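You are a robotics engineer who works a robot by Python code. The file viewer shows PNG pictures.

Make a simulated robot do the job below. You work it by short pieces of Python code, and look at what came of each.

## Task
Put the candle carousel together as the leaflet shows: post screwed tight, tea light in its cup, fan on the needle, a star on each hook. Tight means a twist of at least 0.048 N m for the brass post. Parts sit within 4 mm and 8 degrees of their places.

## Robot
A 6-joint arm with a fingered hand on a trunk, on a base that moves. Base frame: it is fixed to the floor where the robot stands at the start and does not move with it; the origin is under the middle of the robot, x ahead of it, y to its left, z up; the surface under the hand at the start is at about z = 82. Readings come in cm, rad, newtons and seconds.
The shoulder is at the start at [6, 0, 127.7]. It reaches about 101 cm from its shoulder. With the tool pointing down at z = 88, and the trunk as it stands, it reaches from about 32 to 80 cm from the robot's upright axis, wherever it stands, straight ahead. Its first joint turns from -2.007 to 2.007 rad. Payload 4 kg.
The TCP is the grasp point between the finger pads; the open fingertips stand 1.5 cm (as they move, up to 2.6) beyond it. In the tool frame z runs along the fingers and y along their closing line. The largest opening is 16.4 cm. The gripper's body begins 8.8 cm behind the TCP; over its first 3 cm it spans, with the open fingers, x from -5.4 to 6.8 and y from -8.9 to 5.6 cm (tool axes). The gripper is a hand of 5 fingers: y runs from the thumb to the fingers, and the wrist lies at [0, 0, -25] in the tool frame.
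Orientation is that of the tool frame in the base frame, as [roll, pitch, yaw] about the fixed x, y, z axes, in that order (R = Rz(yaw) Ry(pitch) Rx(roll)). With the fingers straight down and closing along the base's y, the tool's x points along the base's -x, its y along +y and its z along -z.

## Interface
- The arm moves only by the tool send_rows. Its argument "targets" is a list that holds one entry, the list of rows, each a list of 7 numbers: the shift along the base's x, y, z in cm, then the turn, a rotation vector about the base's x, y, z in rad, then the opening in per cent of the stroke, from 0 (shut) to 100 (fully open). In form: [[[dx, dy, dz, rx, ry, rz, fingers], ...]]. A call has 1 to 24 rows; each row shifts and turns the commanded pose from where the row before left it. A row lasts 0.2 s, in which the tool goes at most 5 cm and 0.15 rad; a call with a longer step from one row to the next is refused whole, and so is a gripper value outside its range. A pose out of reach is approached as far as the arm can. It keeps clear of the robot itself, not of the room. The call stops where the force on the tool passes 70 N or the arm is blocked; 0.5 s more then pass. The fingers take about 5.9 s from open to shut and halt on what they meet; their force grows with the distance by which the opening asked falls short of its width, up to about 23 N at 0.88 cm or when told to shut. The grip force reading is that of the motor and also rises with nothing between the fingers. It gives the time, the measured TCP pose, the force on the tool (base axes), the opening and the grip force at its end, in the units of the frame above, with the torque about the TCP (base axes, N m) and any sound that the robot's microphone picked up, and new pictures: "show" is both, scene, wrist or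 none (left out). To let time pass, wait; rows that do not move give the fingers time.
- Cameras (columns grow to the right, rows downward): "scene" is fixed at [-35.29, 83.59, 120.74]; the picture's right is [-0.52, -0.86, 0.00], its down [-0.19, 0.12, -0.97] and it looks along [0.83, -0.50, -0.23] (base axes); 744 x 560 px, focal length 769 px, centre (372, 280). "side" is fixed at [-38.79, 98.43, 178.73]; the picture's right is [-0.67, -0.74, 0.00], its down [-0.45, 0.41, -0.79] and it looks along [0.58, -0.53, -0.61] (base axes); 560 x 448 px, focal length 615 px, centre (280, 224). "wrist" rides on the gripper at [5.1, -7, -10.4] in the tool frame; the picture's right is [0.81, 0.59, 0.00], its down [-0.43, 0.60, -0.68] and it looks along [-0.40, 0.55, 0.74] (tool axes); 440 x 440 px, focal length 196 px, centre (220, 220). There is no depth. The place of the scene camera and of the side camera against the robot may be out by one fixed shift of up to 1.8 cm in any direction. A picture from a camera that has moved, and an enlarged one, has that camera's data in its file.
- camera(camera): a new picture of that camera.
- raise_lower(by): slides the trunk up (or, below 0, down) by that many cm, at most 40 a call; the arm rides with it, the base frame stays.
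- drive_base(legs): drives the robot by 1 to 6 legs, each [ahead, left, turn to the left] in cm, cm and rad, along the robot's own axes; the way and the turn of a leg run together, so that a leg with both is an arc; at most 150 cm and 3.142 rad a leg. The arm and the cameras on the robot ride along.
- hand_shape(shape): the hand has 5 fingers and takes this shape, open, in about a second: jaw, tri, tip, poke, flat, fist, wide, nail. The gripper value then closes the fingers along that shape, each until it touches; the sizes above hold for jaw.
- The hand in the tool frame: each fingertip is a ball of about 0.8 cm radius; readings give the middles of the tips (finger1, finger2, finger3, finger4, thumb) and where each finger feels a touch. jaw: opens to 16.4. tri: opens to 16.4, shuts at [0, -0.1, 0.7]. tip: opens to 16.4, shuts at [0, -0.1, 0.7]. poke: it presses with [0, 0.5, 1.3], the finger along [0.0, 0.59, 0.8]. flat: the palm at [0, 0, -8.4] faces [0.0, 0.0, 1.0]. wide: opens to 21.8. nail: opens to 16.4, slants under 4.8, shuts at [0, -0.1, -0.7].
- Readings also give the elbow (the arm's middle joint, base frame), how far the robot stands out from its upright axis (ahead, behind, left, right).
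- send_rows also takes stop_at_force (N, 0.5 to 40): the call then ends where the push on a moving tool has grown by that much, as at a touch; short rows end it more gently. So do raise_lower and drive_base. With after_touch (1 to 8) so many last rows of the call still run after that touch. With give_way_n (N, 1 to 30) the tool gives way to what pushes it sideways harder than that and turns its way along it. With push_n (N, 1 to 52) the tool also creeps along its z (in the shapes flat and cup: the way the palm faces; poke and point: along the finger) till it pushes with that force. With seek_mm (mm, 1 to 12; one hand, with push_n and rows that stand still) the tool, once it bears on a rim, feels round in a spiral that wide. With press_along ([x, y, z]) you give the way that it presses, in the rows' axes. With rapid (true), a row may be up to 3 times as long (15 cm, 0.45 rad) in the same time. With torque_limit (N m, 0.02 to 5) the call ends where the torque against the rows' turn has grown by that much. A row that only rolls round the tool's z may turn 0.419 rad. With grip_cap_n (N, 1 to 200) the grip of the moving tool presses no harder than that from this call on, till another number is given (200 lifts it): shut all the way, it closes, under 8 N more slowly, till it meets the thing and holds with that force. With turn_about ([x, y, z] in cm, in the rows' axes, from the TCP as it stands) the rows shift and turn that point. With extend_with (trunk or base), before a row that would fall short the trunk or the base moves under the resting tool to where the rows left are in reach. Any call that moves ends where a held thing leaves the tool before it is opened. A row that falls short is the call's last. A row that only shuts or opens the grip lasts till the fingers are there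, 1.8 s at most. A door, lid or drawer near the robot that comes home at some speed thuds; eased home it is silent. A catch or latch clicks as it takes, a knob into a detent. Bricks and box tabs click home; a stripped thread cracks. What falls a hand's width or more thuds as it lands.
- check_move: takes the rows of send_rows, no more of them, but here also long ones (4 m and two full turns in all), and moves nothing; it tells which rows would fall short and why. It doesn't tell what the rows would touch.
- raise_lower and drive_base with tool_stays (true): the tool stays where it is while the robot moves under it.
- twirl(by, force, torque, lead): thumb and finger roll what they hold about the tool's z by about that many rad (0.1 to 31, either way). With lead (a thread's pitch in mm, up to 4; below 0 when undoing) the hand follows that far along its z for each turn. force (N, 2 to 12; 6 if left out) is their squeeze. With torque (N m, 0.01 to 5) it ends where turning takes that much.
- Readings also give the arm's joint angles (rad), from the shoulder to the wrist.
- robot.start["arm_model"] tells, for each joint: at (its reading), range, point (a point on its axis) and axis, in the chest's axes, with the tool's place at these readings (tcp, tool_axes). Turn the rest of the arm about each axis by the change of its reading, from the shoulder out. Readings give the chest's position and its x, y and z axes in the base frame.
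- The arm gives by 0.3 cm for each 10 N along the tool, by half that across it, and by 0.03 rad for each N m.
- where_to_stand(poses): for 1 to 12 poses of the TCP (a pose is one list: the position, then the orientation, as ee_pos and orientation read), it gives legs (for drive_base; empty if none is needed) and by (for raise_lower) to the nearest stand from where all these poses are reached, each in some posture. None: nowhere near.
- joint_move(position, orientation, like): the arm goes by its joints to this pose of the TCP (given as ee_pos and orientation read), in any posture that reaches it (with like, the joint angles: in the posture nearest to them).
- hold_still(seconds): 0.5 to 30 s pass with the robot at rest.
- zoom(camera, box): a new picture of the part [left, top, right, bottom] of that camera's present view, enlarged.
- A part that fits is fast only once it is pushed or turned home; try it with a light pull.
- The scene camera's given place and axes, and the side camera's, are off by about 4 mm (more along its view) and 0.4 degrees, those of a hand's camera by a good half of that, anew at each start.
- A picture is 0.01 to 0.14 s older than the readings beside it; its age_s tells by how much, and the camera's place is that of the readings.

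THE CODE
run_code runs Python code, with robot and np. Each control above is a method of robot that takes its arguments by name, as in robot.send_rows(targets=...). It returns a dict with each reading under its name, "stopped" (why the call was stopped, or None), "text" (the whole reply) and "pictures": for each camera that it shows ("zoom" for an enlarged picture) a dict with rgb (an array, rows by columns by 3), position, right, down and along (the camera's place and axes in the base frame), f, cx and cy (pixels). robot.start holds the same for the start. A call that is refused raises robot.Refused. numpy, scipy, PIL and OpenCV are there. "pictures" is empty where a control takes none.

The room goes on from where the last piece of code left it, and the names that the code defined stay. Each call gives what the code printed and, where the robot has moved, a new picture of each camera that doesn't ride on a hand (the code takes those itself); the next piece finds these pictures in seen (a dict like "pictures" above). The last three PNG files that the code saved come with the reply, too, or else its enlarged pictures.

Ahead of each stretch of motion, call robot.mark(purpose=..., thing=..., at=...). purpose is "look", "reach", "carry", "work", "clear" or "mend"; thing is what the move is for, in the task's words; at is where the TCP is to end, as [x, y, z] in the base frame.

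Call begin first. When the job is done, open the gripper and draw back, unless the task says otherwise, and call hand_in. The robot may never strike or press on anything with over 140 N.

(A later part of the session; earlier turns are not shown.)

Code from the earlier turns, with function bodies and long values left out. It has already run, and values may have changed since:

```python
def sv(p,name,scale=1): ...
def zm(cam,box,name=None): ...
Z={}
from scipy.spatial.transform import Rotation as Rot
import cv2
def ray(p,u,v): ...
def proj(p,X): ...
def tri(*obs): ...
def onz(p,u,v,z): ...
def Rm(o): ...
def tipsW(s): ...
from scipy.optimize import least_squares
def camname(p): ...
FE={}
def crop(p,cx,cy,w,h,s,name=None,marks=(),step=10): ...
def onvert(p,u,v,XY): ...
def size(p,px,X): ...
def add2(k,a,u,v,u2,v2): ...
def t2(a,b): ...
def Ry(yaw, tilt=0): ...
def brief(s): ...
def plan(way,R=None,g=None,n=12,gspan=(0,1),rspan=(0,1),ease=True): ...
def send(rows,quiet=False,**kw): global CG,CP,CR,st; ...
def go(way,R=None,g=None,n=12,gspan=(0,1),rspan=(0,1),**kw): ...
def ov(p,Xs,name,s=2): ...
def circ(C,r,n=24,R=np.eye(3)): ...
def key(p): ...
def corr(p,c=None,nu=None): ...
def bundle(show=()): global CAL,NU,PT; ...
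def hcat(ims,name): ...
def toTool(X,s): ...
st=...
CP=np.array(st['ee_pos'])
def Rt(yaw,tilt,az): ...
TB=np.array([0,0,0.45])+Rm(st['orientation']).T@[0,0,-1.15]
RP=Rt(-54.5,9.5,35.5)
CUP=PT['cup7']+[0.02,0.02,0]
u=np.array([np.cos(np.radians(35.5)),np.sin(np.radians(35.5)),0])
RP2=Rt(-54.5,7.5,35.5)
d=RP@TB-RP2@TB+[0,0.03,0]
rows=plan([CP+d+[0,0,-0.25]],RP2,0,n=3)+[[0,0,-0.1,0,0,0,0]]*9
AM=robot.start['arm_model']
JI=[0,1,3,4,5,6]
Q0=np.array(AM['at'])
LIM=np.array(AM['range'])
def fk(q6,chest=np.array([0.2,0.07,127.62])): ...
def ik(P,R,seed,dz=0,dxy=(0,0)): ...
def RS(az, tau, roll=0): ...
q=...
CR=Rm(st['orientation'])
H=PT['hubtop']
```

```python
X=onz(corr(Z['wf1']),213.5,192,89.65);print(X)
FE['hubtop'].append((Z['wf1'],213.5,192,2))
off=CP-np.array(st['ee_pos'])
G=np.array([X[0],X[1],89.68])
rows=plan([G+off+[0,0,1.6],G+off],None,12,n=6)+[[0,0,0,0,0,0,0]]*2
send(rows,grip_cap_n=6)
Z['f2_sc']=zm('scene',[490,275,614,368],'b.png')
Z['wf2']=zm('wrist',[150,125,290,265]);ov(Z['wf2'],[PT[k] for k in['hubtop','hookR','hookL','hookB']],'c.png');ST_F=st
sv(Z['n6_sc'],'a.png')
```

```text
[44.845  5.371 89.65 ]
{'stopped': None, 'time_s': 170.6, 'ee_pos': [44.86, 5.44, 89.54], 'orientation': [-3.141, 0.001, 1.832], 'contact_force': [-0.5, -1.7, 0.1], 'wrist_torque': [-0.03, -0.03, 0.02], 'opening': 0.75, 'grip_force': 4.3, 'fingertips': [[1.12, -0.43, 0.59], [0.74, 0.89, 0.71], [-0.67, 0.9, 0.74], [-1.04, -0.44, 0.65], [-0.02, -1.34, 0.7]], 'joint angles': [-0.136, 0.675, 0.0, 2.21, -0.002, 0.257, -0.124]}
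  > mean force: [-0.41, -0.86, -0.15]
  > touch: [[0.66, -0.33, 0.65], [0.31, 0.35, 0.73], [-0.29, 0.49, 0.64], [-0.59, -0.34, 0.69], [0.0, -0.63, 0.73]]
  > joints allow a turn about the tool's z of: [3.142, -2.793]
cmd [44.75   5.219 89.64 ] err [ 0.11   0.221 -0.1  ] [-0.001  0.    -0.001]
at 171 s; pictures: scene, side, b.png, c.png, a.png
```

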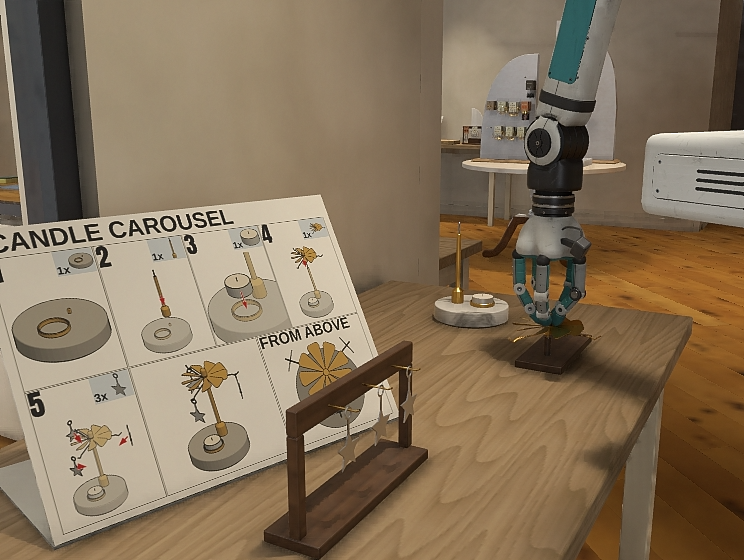

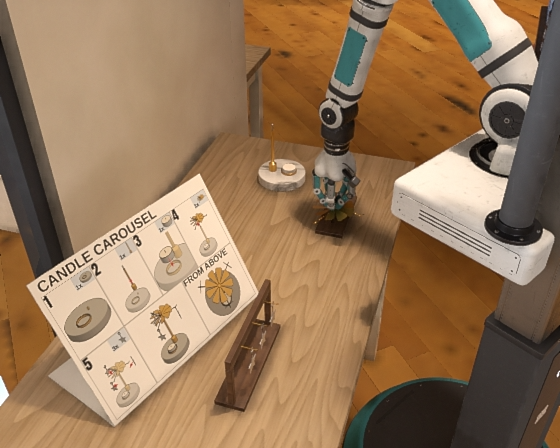

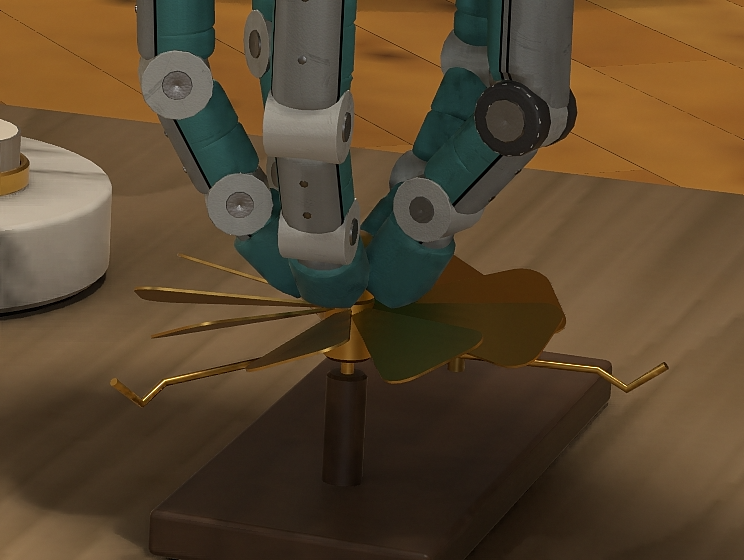

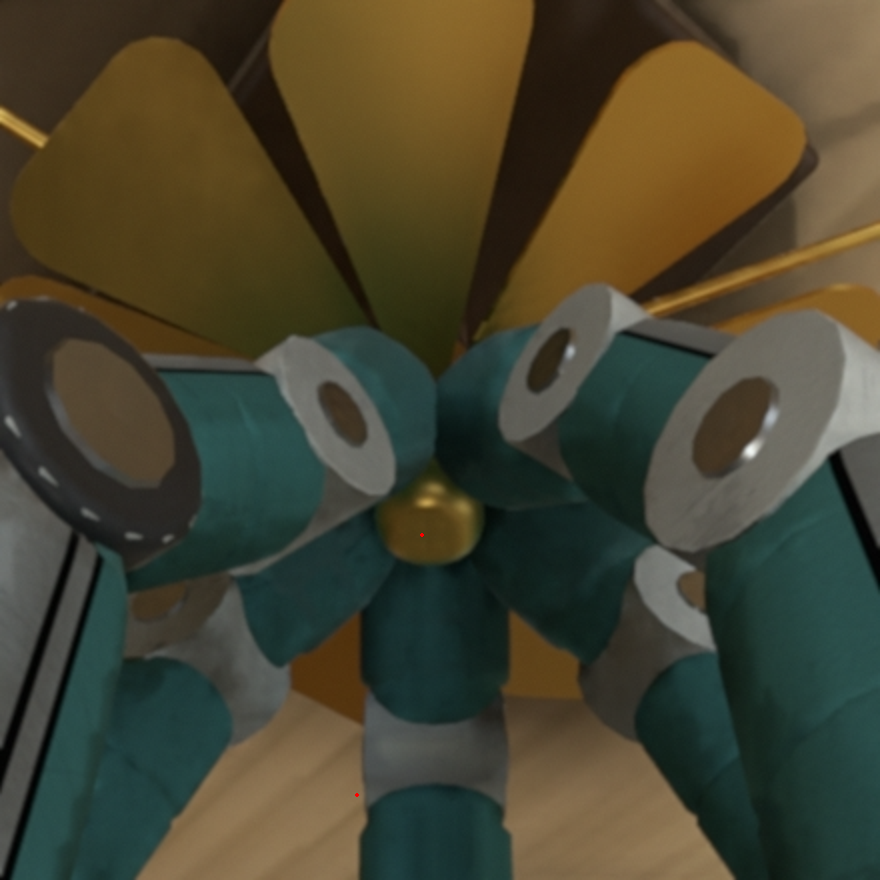

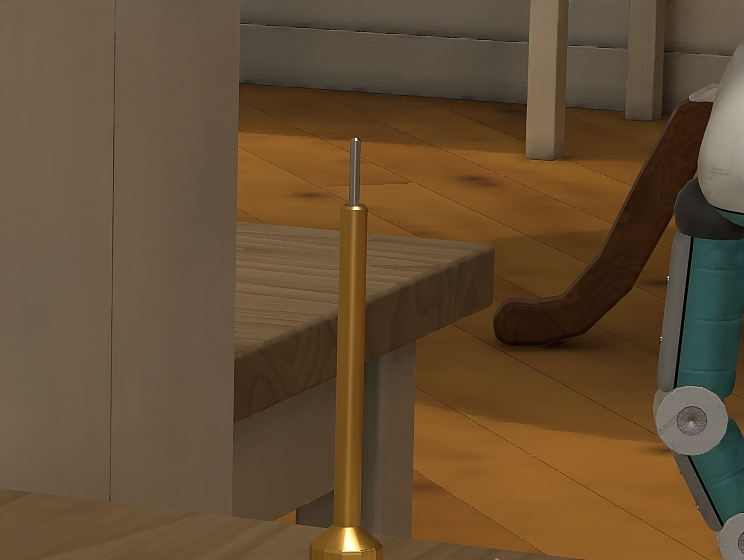

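```python
robot.mark(purpose='carry',thing='fan',at=[71.5,1.72,100.9])
go([CP+[0,0,3]],None,0,n=6,quiet=True)
go([CP+[1,0,4],[58,3.5,103.6],[68,2.1,104.2],[71.45,1.7,103.6],[71.45,1.7,103.0]],Ry(-167),0,n=22,rspan=(0,0.9))
Z['f3_sc']=zm('scene',[400,175,524,268],'a.png')
Z['f3_sd']=zm('side',[226,85,319,160]);sv(Z['f3_sd'],'b.png',2)
Z['wf3']=zm('wrist',[100,80,340,320]);ov(Z['wf3'],[PT['top7'],PT['foot7t']]+circ(PT['cup7'],2.22),'c.png')
```

```text
{'stopped': None, 'time_s': 177.2, 'ee_pos': [71.58, 1.85, 102.97], 'orientation': [3.139, -0.005, 0.229], 'contact_force': [0.4, -0.6, -0.4], 'wrist_torque': [-0.03, 0.0, 0.01], 'opening': 0.8, 'grip_force': 4.7, 'fingertips': [[1.12, -0.43, 0.59], [0.7, 0.76, 0.7], [-0.67, 0.9, 0.74], [-1.04, -0.44, 0.65], [-0.02, -1.34, 0.7]], 'joint angles': [-0.026, 0.871, 0.0, 1.29, 0.0, 0.974, 1.368]}
  > touch: [[0.64, -0.32, 0.6], [0.33, 0.37, 0.66], [-0.3, 0.44, 0.7], [-0.6, -0.33, 0.67], [0.02, -0.77, 0.65]]
  > joints allow a turn about the tool's z of: [1.571, -4.363]
cmd [ 71.45   1.7  103.  ] err [ 0.13  0.15 -0.03] [-0.001 -0.005  0.002]
at 177 s; pictures: scene, side, a.png, b.png, c.png
```

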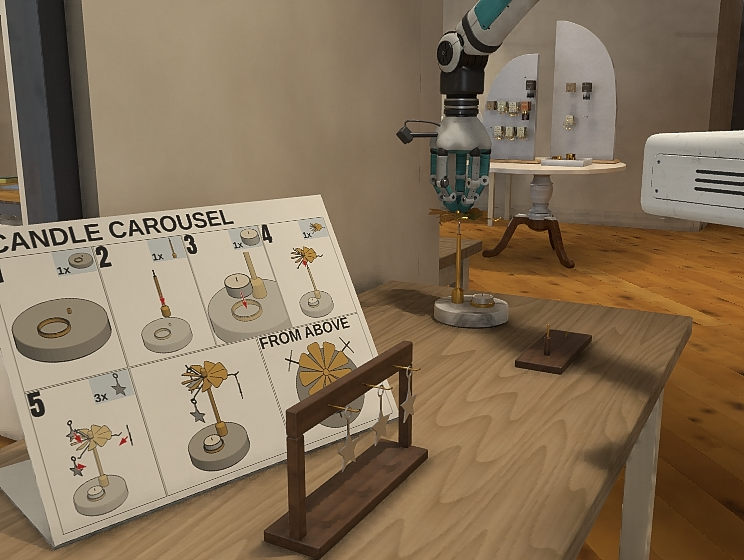

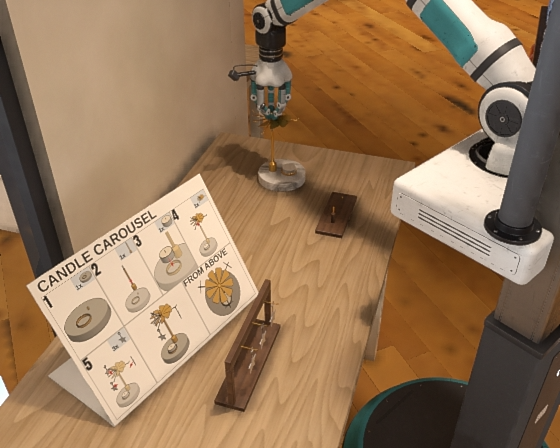

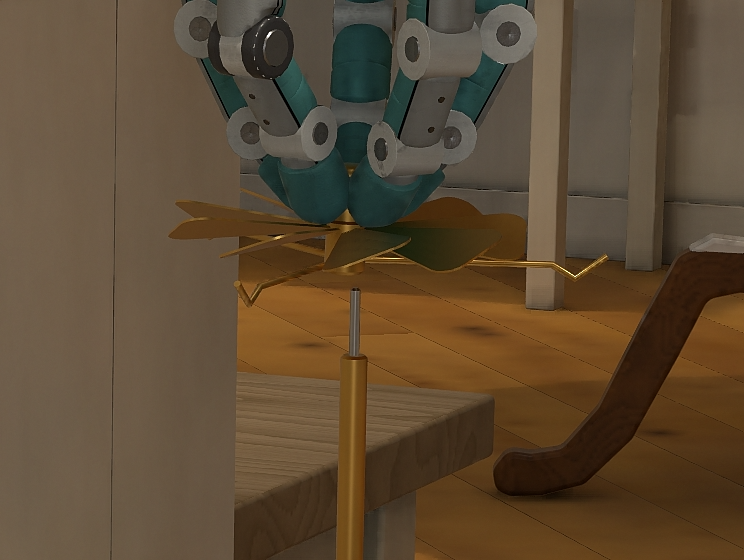

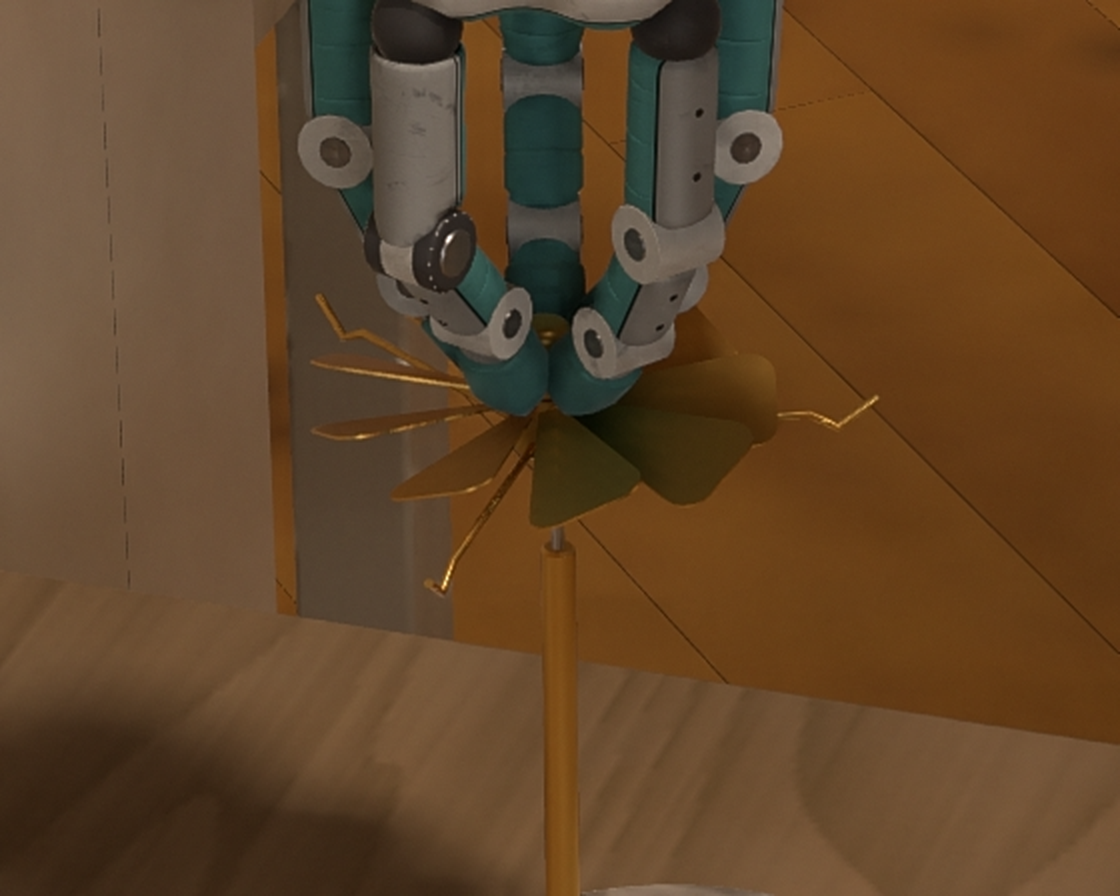

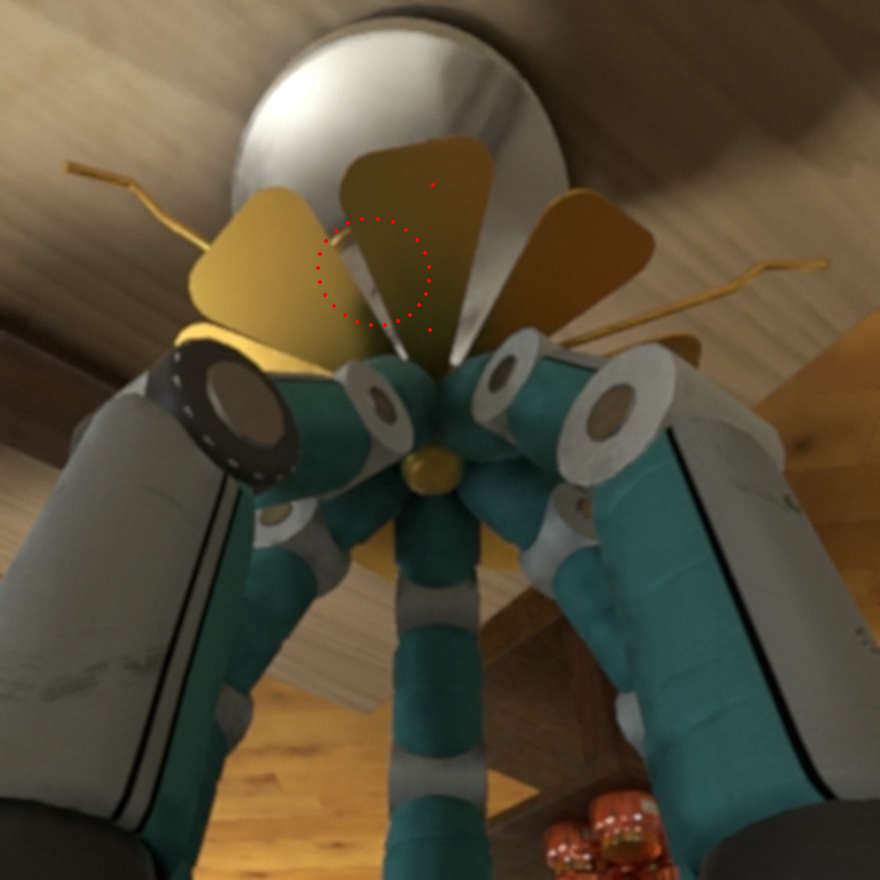

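```python
Z['wf3b']=zm('wrist',[155,75,265,185]);
FE['needle3']=[(Z['f3_sc'],356.2,289.5,1),(Z['t6_sd'],254.5,36,1)]
FE['A3']=[(Z['f3_sc'],237,283,1),(Z['f3_sd'],214,291.5,1),(Z['wf3'],34.5,83,1.2)]
FE['vA3']=[(Z['f3_sc'],249,303,1),(Z['f3_sd'],220.5,295.5,1),(Z['wf3'],66.5,92,1.2)]
FE['B3']=[(Z['f3_sc'],606,257,1),(Z['f3_sd'],438.5,199,1)]
FE['vB3']=[(Z['f3_sc'],577,277,1),(Z['f3_sd'],419,213.5,1)]
FE['C3']=[(Z['f3_sd'],160,148.5,1),(Z['wf3'],413.5,132,1.2)]
FE['vC3']=[(Z['f3_sd'],172,168,1),(Z['wf3'],381,133.5,1.2)]
FE['wick2']=[(Z['t6_sc'],406.5,260,1),(Z['wf3'],187.3,147.5,1.2)]
bundle(['needle3','A3','B3','C3','vA3','vB3','vC3','wick2','top7'])
def plane(a,b,c):
    n=np.cross(b-a,c-a);n/=np.linalg.norm(n);return (a+b+c)/3,n*np.sign(n[2])
print(plane(PT['A3'],PT['B3'],PT['C3']),plane(PT['vA3'],PT['vB3'],PT['vC3']))
crop(Z['f3_sc'],320,260,200,140,6,'a.png',marks=proj(corr(Z['f3_sc']),[PT[k] for k in ['A3','C3','vA3','vC3','needle3']]+[plane(PT['vA3'],PT['vB3'],PT['vC3'])[0]]))
BC=PT['foot7t']+(PT['cup7']-PT['foot7t'])*0.5;
sv(Z['t6_sd'],'b.png',2)
ov(Z['wf3b'],circ(PT['cup7'],2.22)+[PT['wick2']],'c.png')
```

```text
cal [ 0.231  0.096 -0.88   0.143 -0.115 -0.205  0.001 -0.002  0.005 -0.164
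  0.134  0.417  0.005 -0.004  0.007  0.229 -0.099  0.266 -0.004 -0.006
  0.001] rms 0.5166913270908652
[ 36.89   8.44 102.84] [ 0.003 -0.04   0.012 -0.    -0.    -0.   ]
[ 44.77 -11.15 110.91] [ 0.097  0.021  0.     0.001 -0.002 -0.002]
[ 46.36 -14.38 130.89] [ 0.033  0.005  0.015  0.    -0.002 -0.001]
[ 49.54 -13.61  96.34] [-0.041  0.028 -0.03   0.     0.001  0.   ]
[ 64.07   2.22 106.31] [-0.071 -0.026 -0.057  0.     0.001 -0.   ]
[ 66.89  -5.74 108.28] [-0.022 -0.082 -0.052 -0.001  0.    -0.   ]
[ 74.93   9.73 113.5 ] [ 0.009  0.087 -0.011  0.001 -0.    -0.001]
[ 80.94   0.08 106.51] [ 0.013  0.088 -0.003  0.001  0.    -0.001]
needle3 [71.66   1.521 99.303] [[-0.1, 0.0], [0.1, -0.0]]
A3 [ 67.947   8.521 100.545] [[0.1, 0.3], [0.2, -0.7], [-0.2, -0.4]]
B3 [ 67.825  -4.661 100.235] [[0.1, -0.0], [-0.2, 0.0]]
C3 [ 79.329   1.88  100.757] [[-0.3, 0.1], [-0.0, 0.3]]
vA3 [68.395  7.775 99.867] [[0.0, 0.1], [0.3, -0.3], [-0.0, -0.4]]
vB3 [68.195 -3.878 99.661] [[-0.5, 0.1], [0.8, -0.1]]
vC3 [ 78.41    1.946 100.152] [[0.2, -0.1], [0.0, -0.2]]
wick2 [67.813 -1.013 87.084] [[-0.0, 0.0], [-0.0, 0.2]]
top7 [71.5    1.651 97.333] [[-0.7, -0.4], [-1.0, -0.9]]
(array([ 71.7  ,   1.913, 100.512]), array([-0.032, -0.023,  0.999])) (array([71.667,  1.948, 99.894]), array([-0.038, -0.017,  0.999]))
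at 177 s; pictures: a.png, b.png, c.png
```

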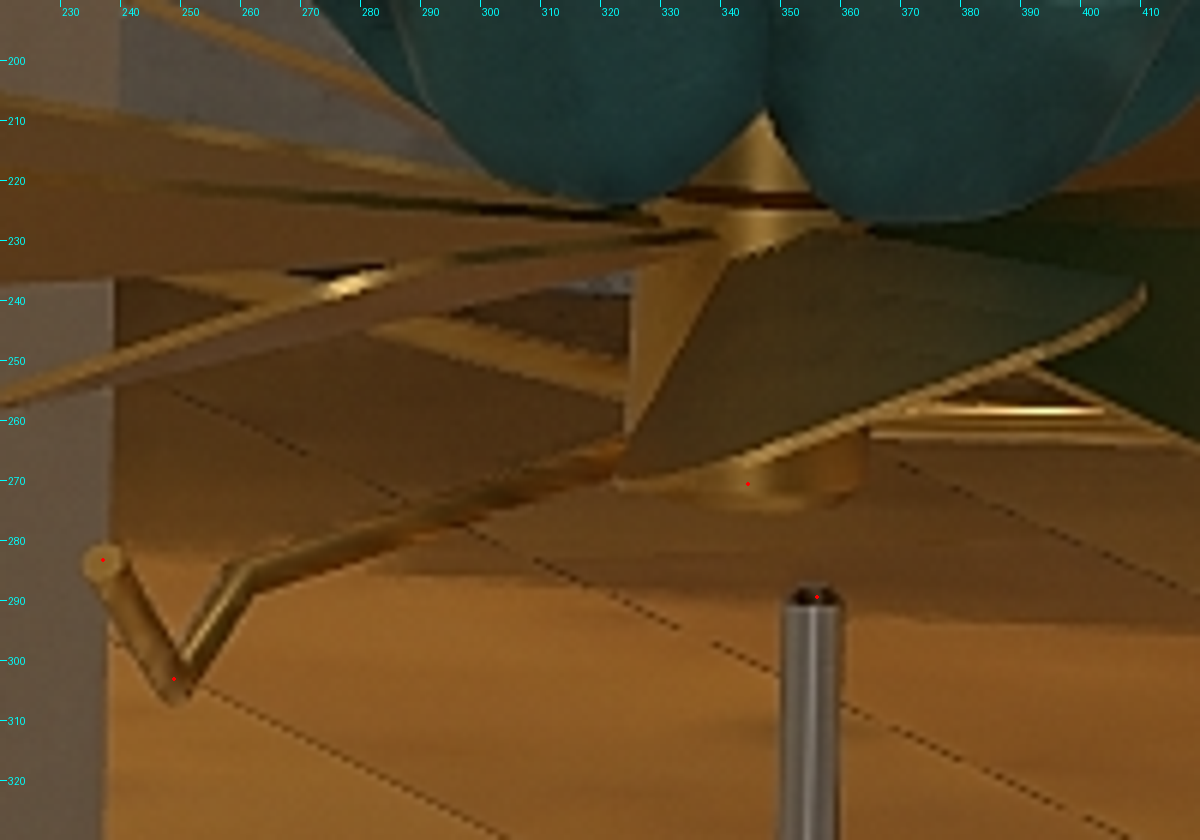

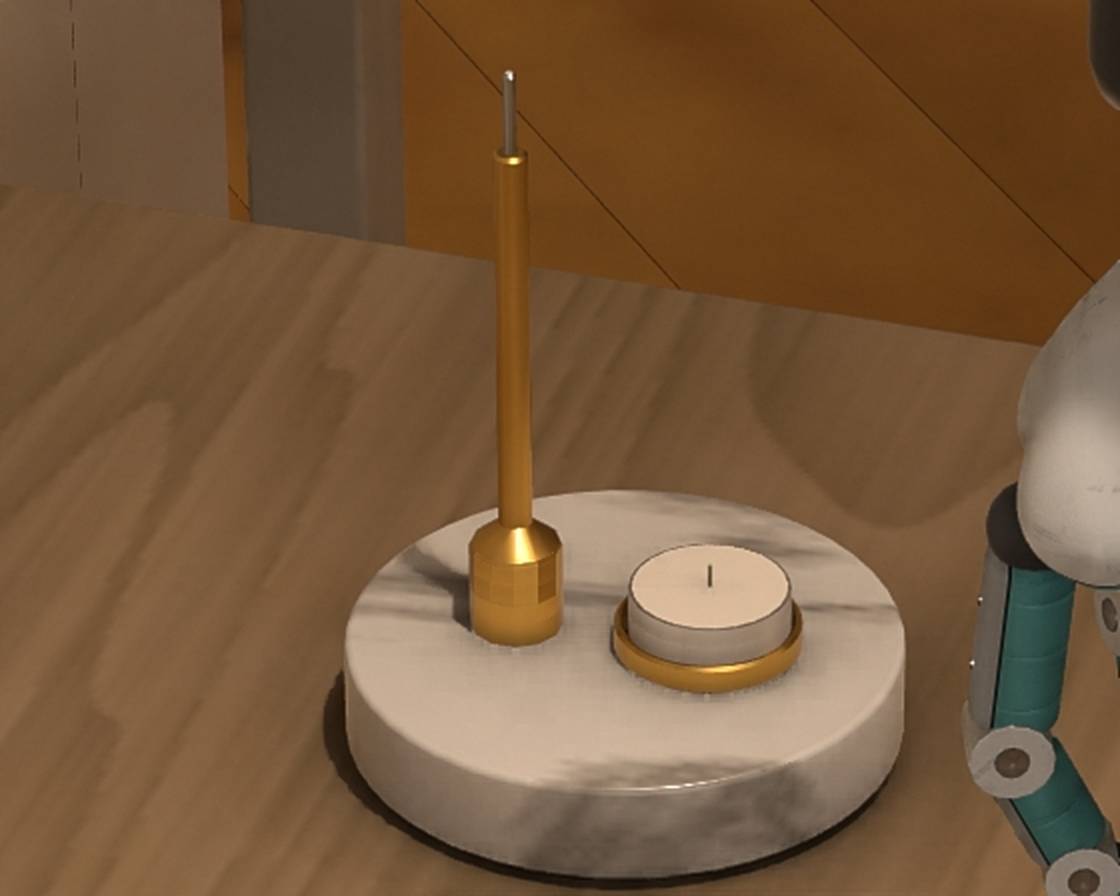

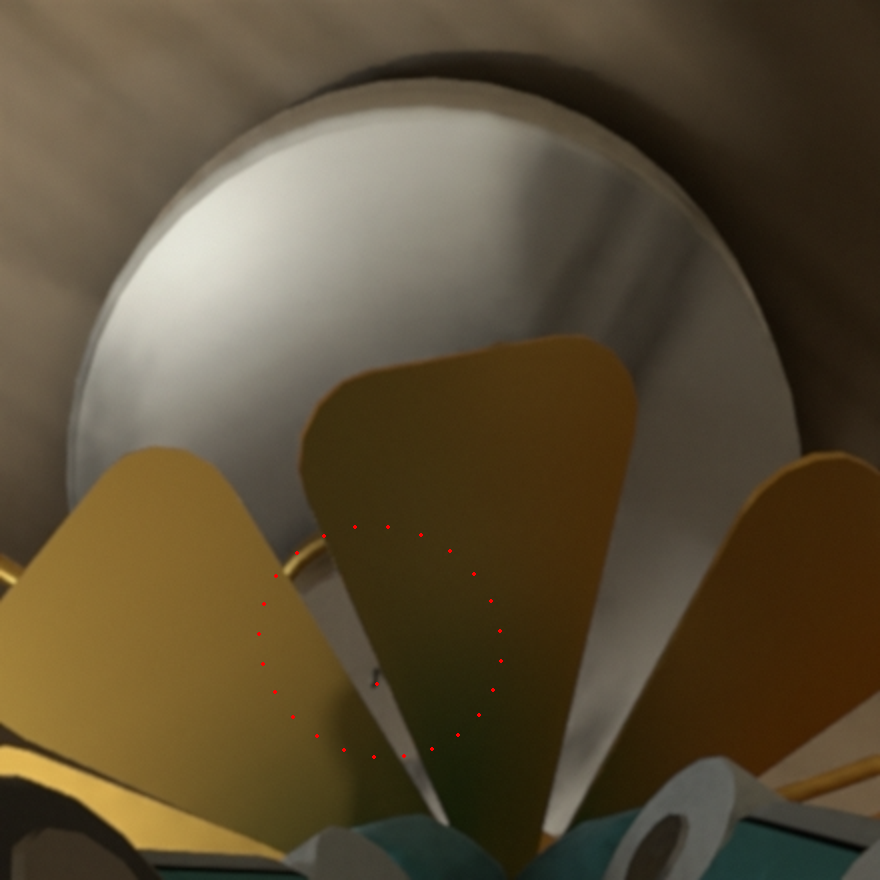

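```python
print(tri((corr(Z['f3_sc']),353.7,356.5),(corr(Z['t6_sd']),255.3,77.7)))
RF=Rot.from_rotvec([-0.02,0.035,0]).as_matrix()@CR
go([CP+[-0.057,-0.233,-0.4]],RF,0,n=3)
Z['f4_sc']=zm('scene',[400,175,524,268]);crop(Z['f4_sc'],330,270,220,140,5,'a.png')
Z['f4_sd']=zm('side',[226,85,319,160]);sv(Z['f4_sd'],'b.png',2)
def track(p0,p1,uv,h=9,s=40):
    a=cv2.cvtColor(np.asarray(p0['rgb']).astype(np.uint8),cv2.COLOR_RGB2LAB).astype(np.float32);b=cv2.cvtColor(np.asarray(p1['rgb']).astype(np.uint8),cv2.COLOR_RGB2LAB).astype(np.float32)
    x,y=int(round(uv[0])),int(round(uv[1]));k=4
    up=lambda m:cv2.resize(m,None,fx=k,fy=k,interpolation=cv2.INTER_CUBIC)
    r=cv2.matchTemplate(up(b[y-s:y+s+1,x-s:x+s+1]),up(a[y-h:y+h+1,x-h:x+h+1]),cv2.TM_CCOEFF_NORMED);_,m,_,l=cv2.minMaxLoc(r)
    return np.array(uv)+np.array(l)/k-(s-h),m
for k in ['vA3','vB3']:
    a,m1=track(Z['f3_sc'],Z['f4_sc'],FE[k][0][1:3]);b,m2=track(Z['f3_sd'],Z['f4_sd'],FE[k][1][1:3])
    print(k,a,b,m1,m2,tri((corr(Z['f4_sc']),*a),(corr(Z['f4_sd']),*b))[0]-tri((corr(Z['f3_sc']),*FE[k][0][1:3]),(corr(Z['f3_sd']),*FE[k][1][1:3]))[0])
```

```text
(array([71.44 ,  1.723, 97.367]), array([0.006, 0.006]))
{'stopped': None, 'time_s': 178.2, 'ee_pos': [71.78, 1.55, 102.48], 'orientation': [3.132, 0.035, 0.227], 'contact_force': [1.0, -0.6, -0.6], 'wrist_torque': [0.0, 0.01, 0.01], 'opening': 0.8, 'grip_force': 4.2, 'fingertips': [[1.12, -0.43, 0.59], [0.59, 0.76, 0.71], [-0.67, 0.9, 0.74], [-1.04, -0.44, 0.65], [-0.02, -1.34, 0.7]], 'joint angles': [-0.028, 0.904, 0.0, 1.244, -0.017, 1.025, 1.381]}
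  > touch: [[0.58, -0.24, 0.63], [0.3, 0.5, 0.7], [-0.43, 0.39, 0.65], [-0.6, -0.32, 0.74], [-0.02, -0.7, 0.66]]
  > joints allow a turn about the tool's z of: [1.571, -4.363]
cmd [ 71.393   1.467 102.6  ] err [ 0.387  0.083 -0.12 ] [ 0.003 -0.003  0.   ]
vA3 [259.25 320.25] [227.25 304.25] 0.9305095672607422 0.935053825378418 [-0.092 -0.293 -0.502]
vB3 [588.5 286. ] [426.25 218.25] 0.9496718049049377 0.9649481773376465 [-0.188 -0.28  -0.266]
at 178 s; pictures: scene, side, a.png, b.png
```

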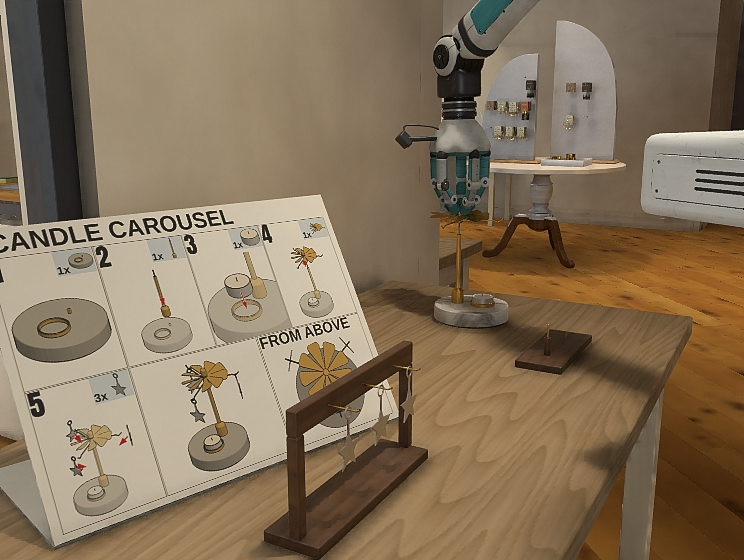

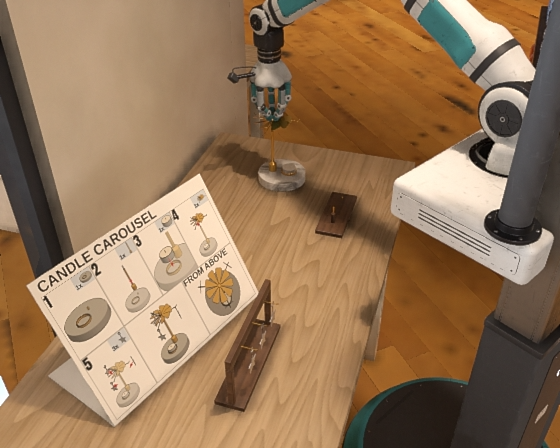

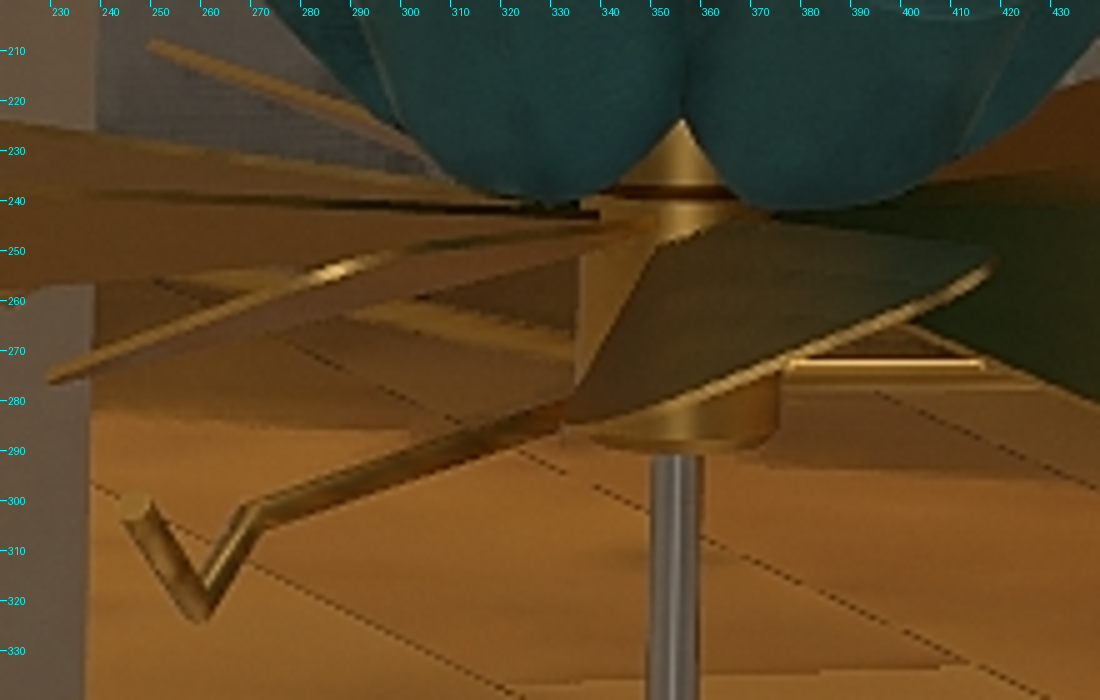

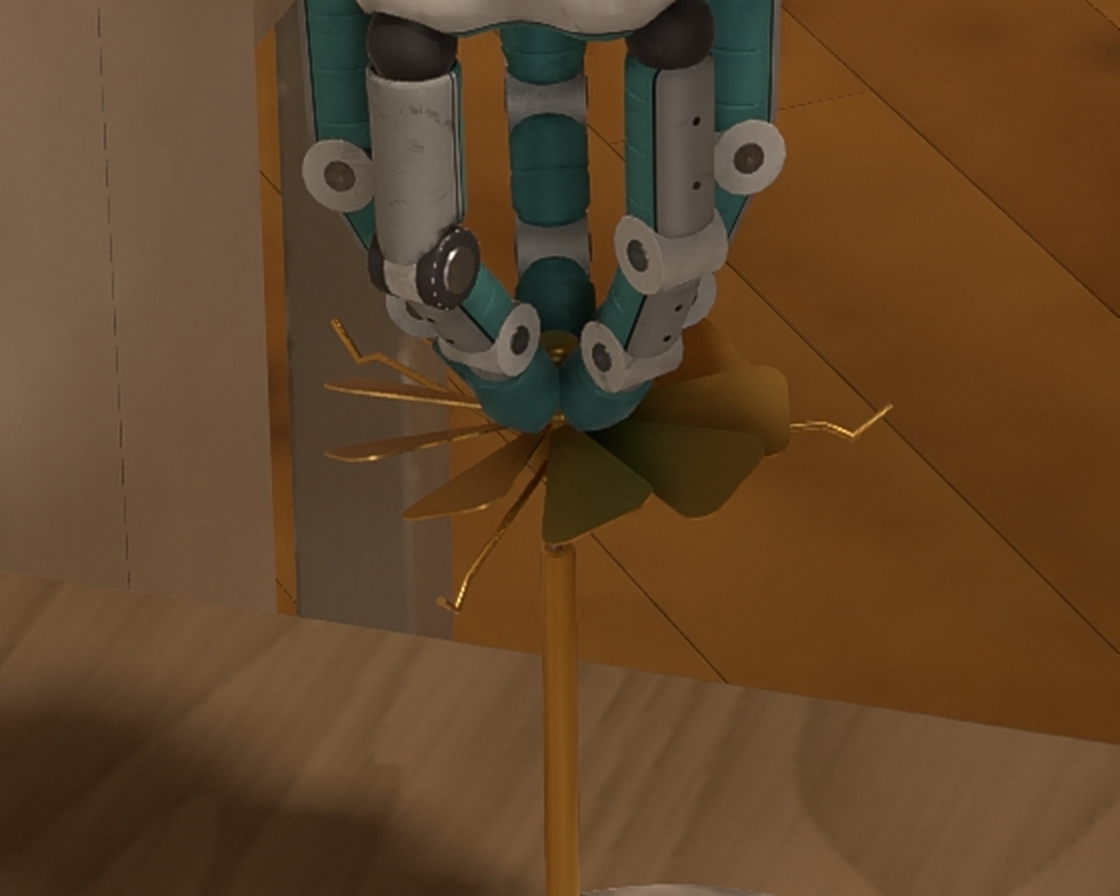

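```python
CPb=CP.copy()
send([[0,0,-0.125,0,0,0,0]]*15,stop_at_force=2.5)
Z['f5_sc']=zm('scene',[400,175,524,268],'a.png')
Z['f5_sd']=zm('side',[226,85,319,160]);sv(Z['f5_sd'],'b.png',2)
```

```text
{'stopped': None, 'time_s': 181.4, 'ee_pos': [71.52, 1.68, 101.0], 'orientation': [3.13, 0.035, 0.227], 'contact_force': [0.1, -1.1, 1.9], 'wrist_torque': [0.03, 0.0, -0.03], 'opening': 0.81, 'grip_force': 3.9, 'fingertips': [[1.09, -0.41, 0.6], [0.59, 0.76, 0.71], [-0.67, 0.9, 0.74], [-1.2, -0.37, 0.7], [-0.02, -1.34, 0.7]], 'joint angles': [-0.03, 0.929, 0.0, 1.243, -0.019, 0.998, 1.382]}
  > touch: [[0.57, -0.35, 0.61], [0.34, 0.34, 0.68], [-0.32, 0.26, 0.65], [-0.6, -0.29, 0.72], [0.01, -0.71, 0.7]]
  > joints allow a turn about the tool's z of: [1.571, -4.363]
cmd [ 71.393   1.467 100.725] err [0.127 0.213 0.275] [ 0.001 -0.004  0.   ]
at 181 s; pictures: scene, side, a.png, b.png
```

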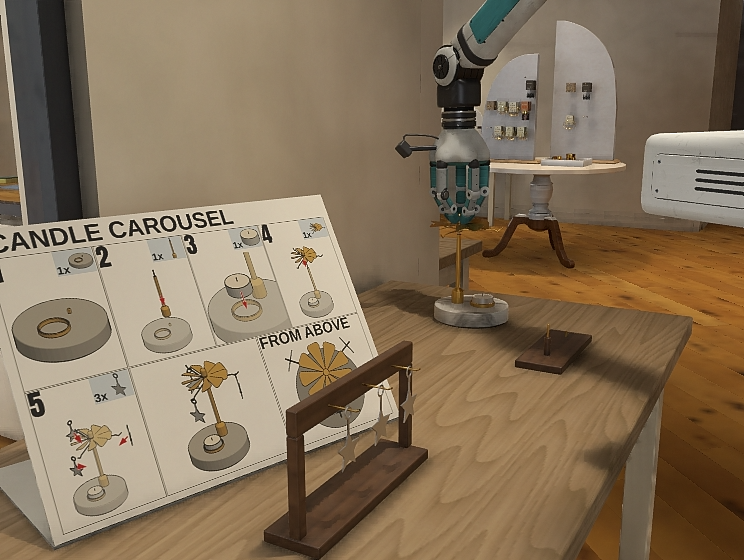

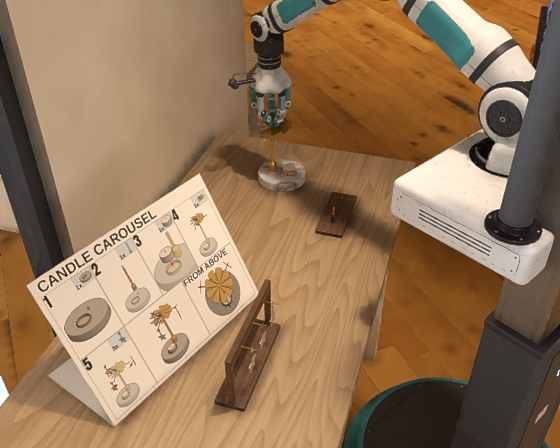

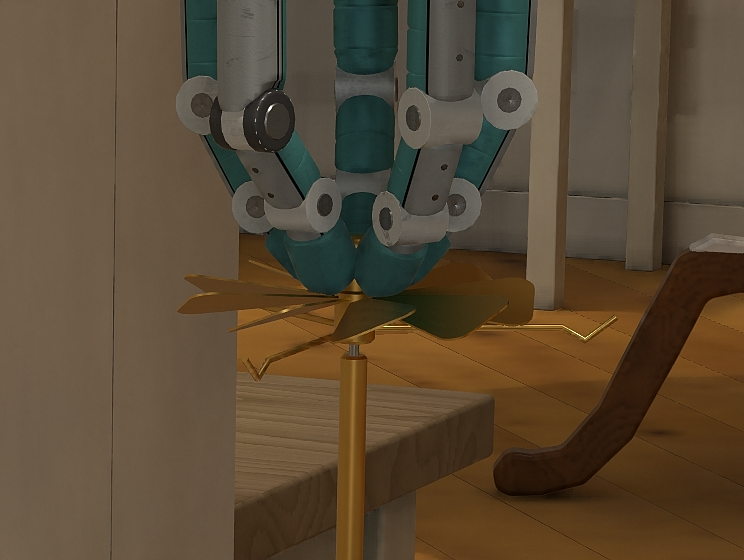

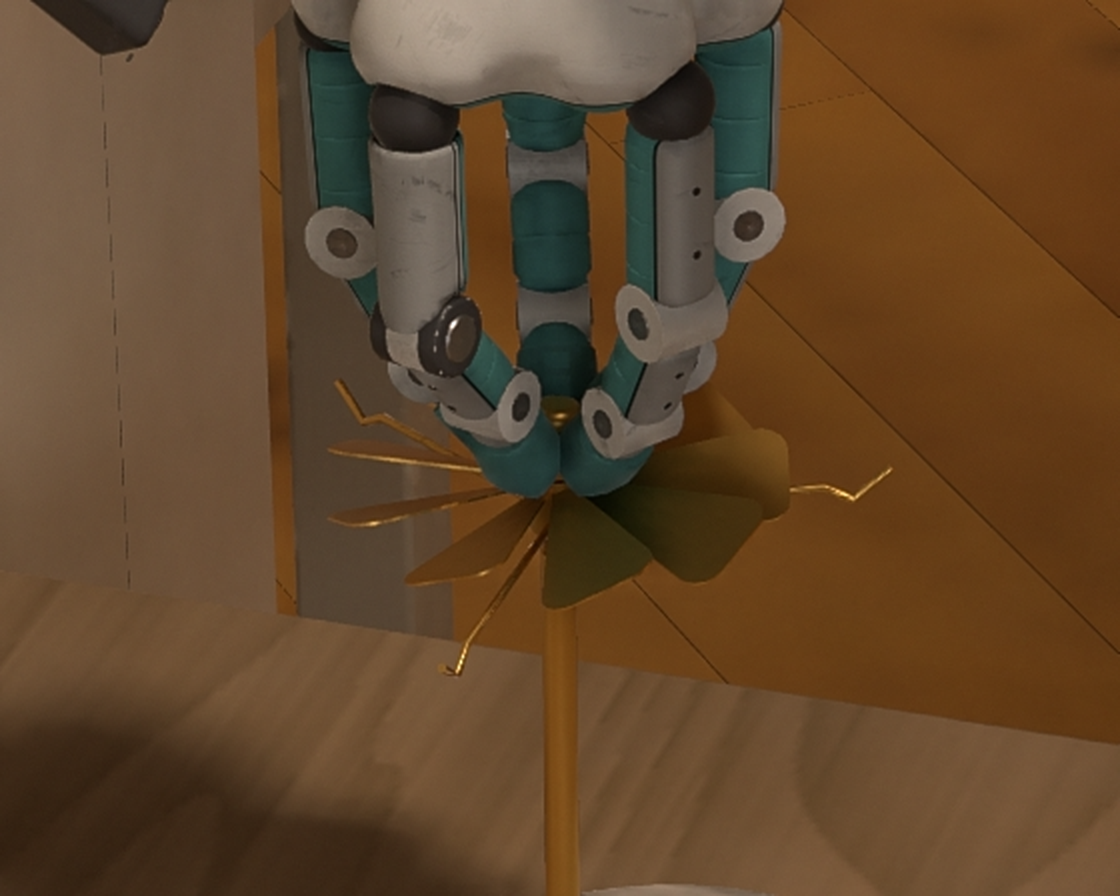

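```python
def hookpose(hz,az,tau):
    R=RS(az-180,tau);a=np.radians(hz);ring=np.array([71.5+7*np.cos(a),1.7+7*np.sin(a),97.9])
    return ring-3.53*(R@[0.588,-0.809,0])-0.55*R[:,2],R
LIM0=LIM.copy();LIM[5]=[-2,2]
for dxy in [(0,0),(-5,0),(-10,0),(-14,0),(-8,-8)]:
  for dz in (0,-10,-16):
    out=[]
    for k in ['r1','r3']:
        R=RS(30.2,88);P=PT[k]-[0,0,3.53]-0.55*R[:,2]
        q,e,pts=ik(P,R,[-1.5,0.9,2,1.3,-1.2,2.4],dz,dxy);out.append((round(q[4],2),round(q[5],2),round(e,1)))
    for hz,az in [(118,132),(238,225)]:
        P,R=hookpose(hz,az,65);q,e,pts=ik(P,R,[0,0.8,2,-(hz-180)/60,-1.0,2.4],dz,dxy);out.append((round(q[2],2),round(q[4],2),round(q[5],2),round(e,1)))
    print(dxy,dz,np.array(out[0]),np.array(out[1]),np.array(out[2]),np.array(out[3]))
LIM[:]=LIM0
def eul(R): return Rot.from_matrix(R).as_euler('xyz').tolist()
ps=[]
for k in ['r1','r3']:
    R=RS(30.2,88);ps.append((PT[k]-[0,0,3.53]-0.55*R[:,2]).tolist()+eul(R))
for hz,az in [(118,132),(238,225)]:
    P,R=hookpose(hz,az,65);ps.append(P.tolist()+eul(R))
print(robot.where_to_stand(poses=ps)['text'])
print('plate',t2((646,140),(394,182)),t2((642,208),(392,214)))
```

```text
(0, 0) 0 [-1.52  2.46  0.  ] [-1.63  2.72  0.  ] [ 1.65 -1.09  2.06  0.  ] [ 1.77 -1.05  2.88  0.  ]
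(0, 0) -10 [-1.5   2.41  0.  ] [-1.6   2.66  0.  ] [ 1.77 -1.09  1.92  0.  ] [ 1.89 -1.04  3.03  0.  ]
(0, 0) -16 [-1.48  2.34  0.  ] [-1.57  2.58  0.  ] [ 1.81 -1.1   1.82  0.  ] [ 1.93 -1.03  3.15  0.  ]
(-5, 0) 0 [-1.52  2.48  0.  ] [-1.66  2.7   0.  ] [ 1.48 -1.07  1.94  0.  ] [ 1.61 -1.02  3.    0.  ]
(-5, 0) -10 [-1.49  2.43  0.  ] [-1.62  2.64  0.  ] [ 1.61 -1.07  1.82  0.  ] [ 1.73 -1.01  3.13  0.  ]
(-5, 0) -16 [-1.47  2.36  0.  ] [-1.58  2.58  0.  ] [ 1.64 -1.08  1.72  0.  ] [ 1.77 -1.    3.24  0.  ]
(-10, 0) 0 [-1.52  2.49  0.  ] [-1.68  2.66  0.  ] [ 1.28 -1.05  1.81  0.  ] [ 1.42 -0.99  3.13  0.  ]
(-10, 0) -10 [-1.49  2.44  0.  ] [-1.63  2.61  0.  ] [ 1.41 -1.06  1.7   0.  ] [ 1.55 -0.98  3.25  0.  ]
(-10, 0) -16 [-1.45  2.38  0.  ] [-1.57  2.55  0.  ] [ 1.45 -1.07  1.61  0.  ] [ 1.59 -0.98  3.35  0.  ]
(-14, 0) 0 [-1.51  2.48  0.  ] [-1.67  2.62  0.  ] [ 1.09 -1.04  1.68  0.  ] [ 1.25 -0.97  3.24  0.  ]
(-14, 0) -10 [-1.47  2.43  0.  ] [-1.62  2.58  0.  ] [ 1.24 -1.05  1.59  0.  ] [ 1.38 -0.97  3.35  0.  ]
(-14, 0) -16 [-1.43  2.38  0.  ] [-1.56  2.53  0.  ] [ 1.28 -1.06  1.51  0.  ] [ 1.42 -0.97  3.44  0.  ]
(-8, -8) 0 [-1.42  2.31  0.  ] [-1.55  2.53  0.  ] [ 1.18 -1.14  1.75  0.  ] [ 1.6  -0.95  2.99  0.  ]
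(-8, -8) -10 [-1.4   2.27  0.  ] [-1.51  2.48  0.  ] [ 1.31 -1.15  1.66  0.  ] [ 1.72 -0.92  3.12  0.  ]
(-8, -8) -16 [-1.37  2.22  0.  ] [-1.46  2.42  0.  ] [ 1.36 -1.17  1.58  0.  ] [ 1.76 -0.91  3.24  0.  ]
legs: []
by: -40.0
plate (array([ 16.483,  21.22 , 116.291]), array([0.026, 0.026])) (array([ 15.85 ,  21.673, 109.712]), array([0.083, 0.083]))
at 181 s; pictures: scene, side
```

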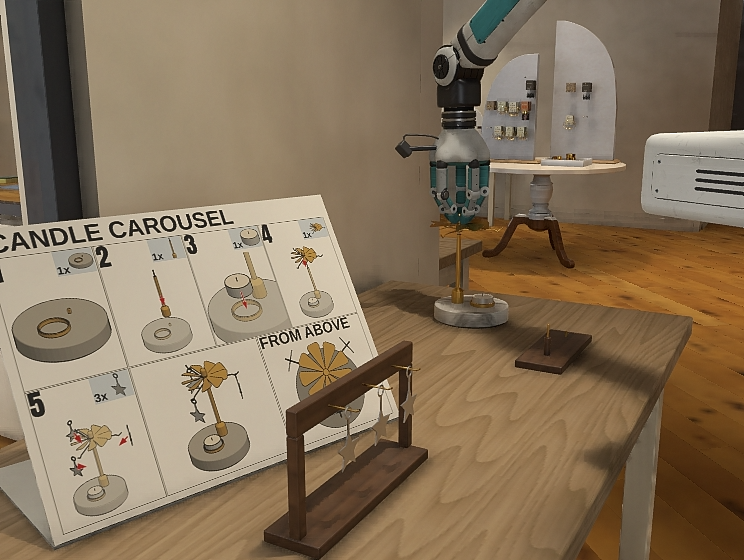

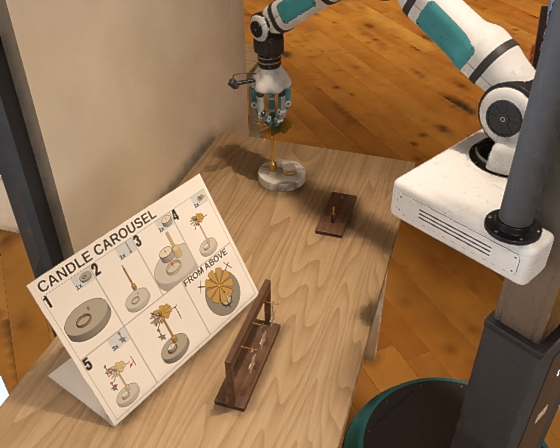

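```python
LIM[5]=[-2,2]
for dxy in [(0,-15),(0,-20),(0,-24),(-5,-18),(-5,-22),(-10,-15),(-10,-20)]:
  for dz in (0,):
    out=[]
    for k in ['r1','r3']:
        R=RS(30.2,86);P=PT[k]-[0,0,3.53]-4*R[:,2]
        q,e,pts=ik(P,R,[-1.5,0.9,2,1.3,-1.2,2.4],dz,dxy);out.append((round(q[2],2),round(q[4],2),round(q[5],2),round(e,1)))
    for hz,az in [(118,132),(238,228)]:
        P,R=hookpose(hz,az,65);q,e,pts=ik(P,R,[0,0.8,2,-(hz-180)/60,-1.0,2.4],dz,dxy);out.append((round(q[2],2),round(q[4],2),round(q[5],2),round(e,1)))
    print(dxy,dz,np.array(out[0]),np.array(out[1]),np.array(out[2]),np.array(out[3]))
LIM[:]=LIM0
p=robot.camera(camera='side')['pictures']['side'];ov(p,circ([-4,-20,0],31,48)+circ([-4,-20,25],31,48),'a.png')
p=robot.camera(camera='wrist')['pictures']['wrist'];ov(p,circ([-4,-20,0],31,48),'b.png')
ov(Z['w6'],[],'c.png',1)
```

```text
(0, -15) 0 [ 1.28 -1.38  2.12  0.  ] [ 1.69 -1.46  2.41  0.  ] [ 1.28 -1.22  1.84  0.  ] [ 1.89 -1.01  2.77  0.  ]
(0, -20) 0 [ 1.04 -1.34  1.98  0.  ] [ 1.52 -1.41  2.29  0.  ] [ 1.1  -1.29  1.75  0.  ] [ 1.9  -0.99  2.74  0.  ]
(0, -24) 0 [ 0.78 -1.3   1.83  0.  ] [ 1.38 -1.37  2.2   0.  ] [ 0.92 -1.35  1.66  0.  ] [ 1.91 -0.97  2.73  0.  ]
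(-5, -18) 0 [ 1.18 -1.33  2.08  0.  ] [ 1.6  -1.41  2.36  0.  ] [ 0.96 -1.26  1.65  0.  ] [ 1.73 -0.94  2.87  0.  ]
(-5, -22) 0 [ 0.97 -1.28  1.95  0.  ] [ 1.46 -1.37  2.26  0.  ] [ 0.75 -1.33  1.56  0.  ] [ 1.74 -0.92  2.85  0.  ]
(-10, -15) 0 [ 1.33 -1.33  2.18  0.  ] [ 1.69 -1.44  2.42  0.  ] [ 0.81 -1.23  1.56  0.  ] [ 1.54 -0.91  3.02  0.  ]
(-10, -20) 0 [ 1.1  -1.27  2.04  0.  ] [ 1.53 -1.37  2.32  0.  ] [ 0.42 -1.34  1.38  0.  ] [ 1.55 -0.88  2.99  0.  ]
at 181 s; pictures: a.png, b.png, c.png
```

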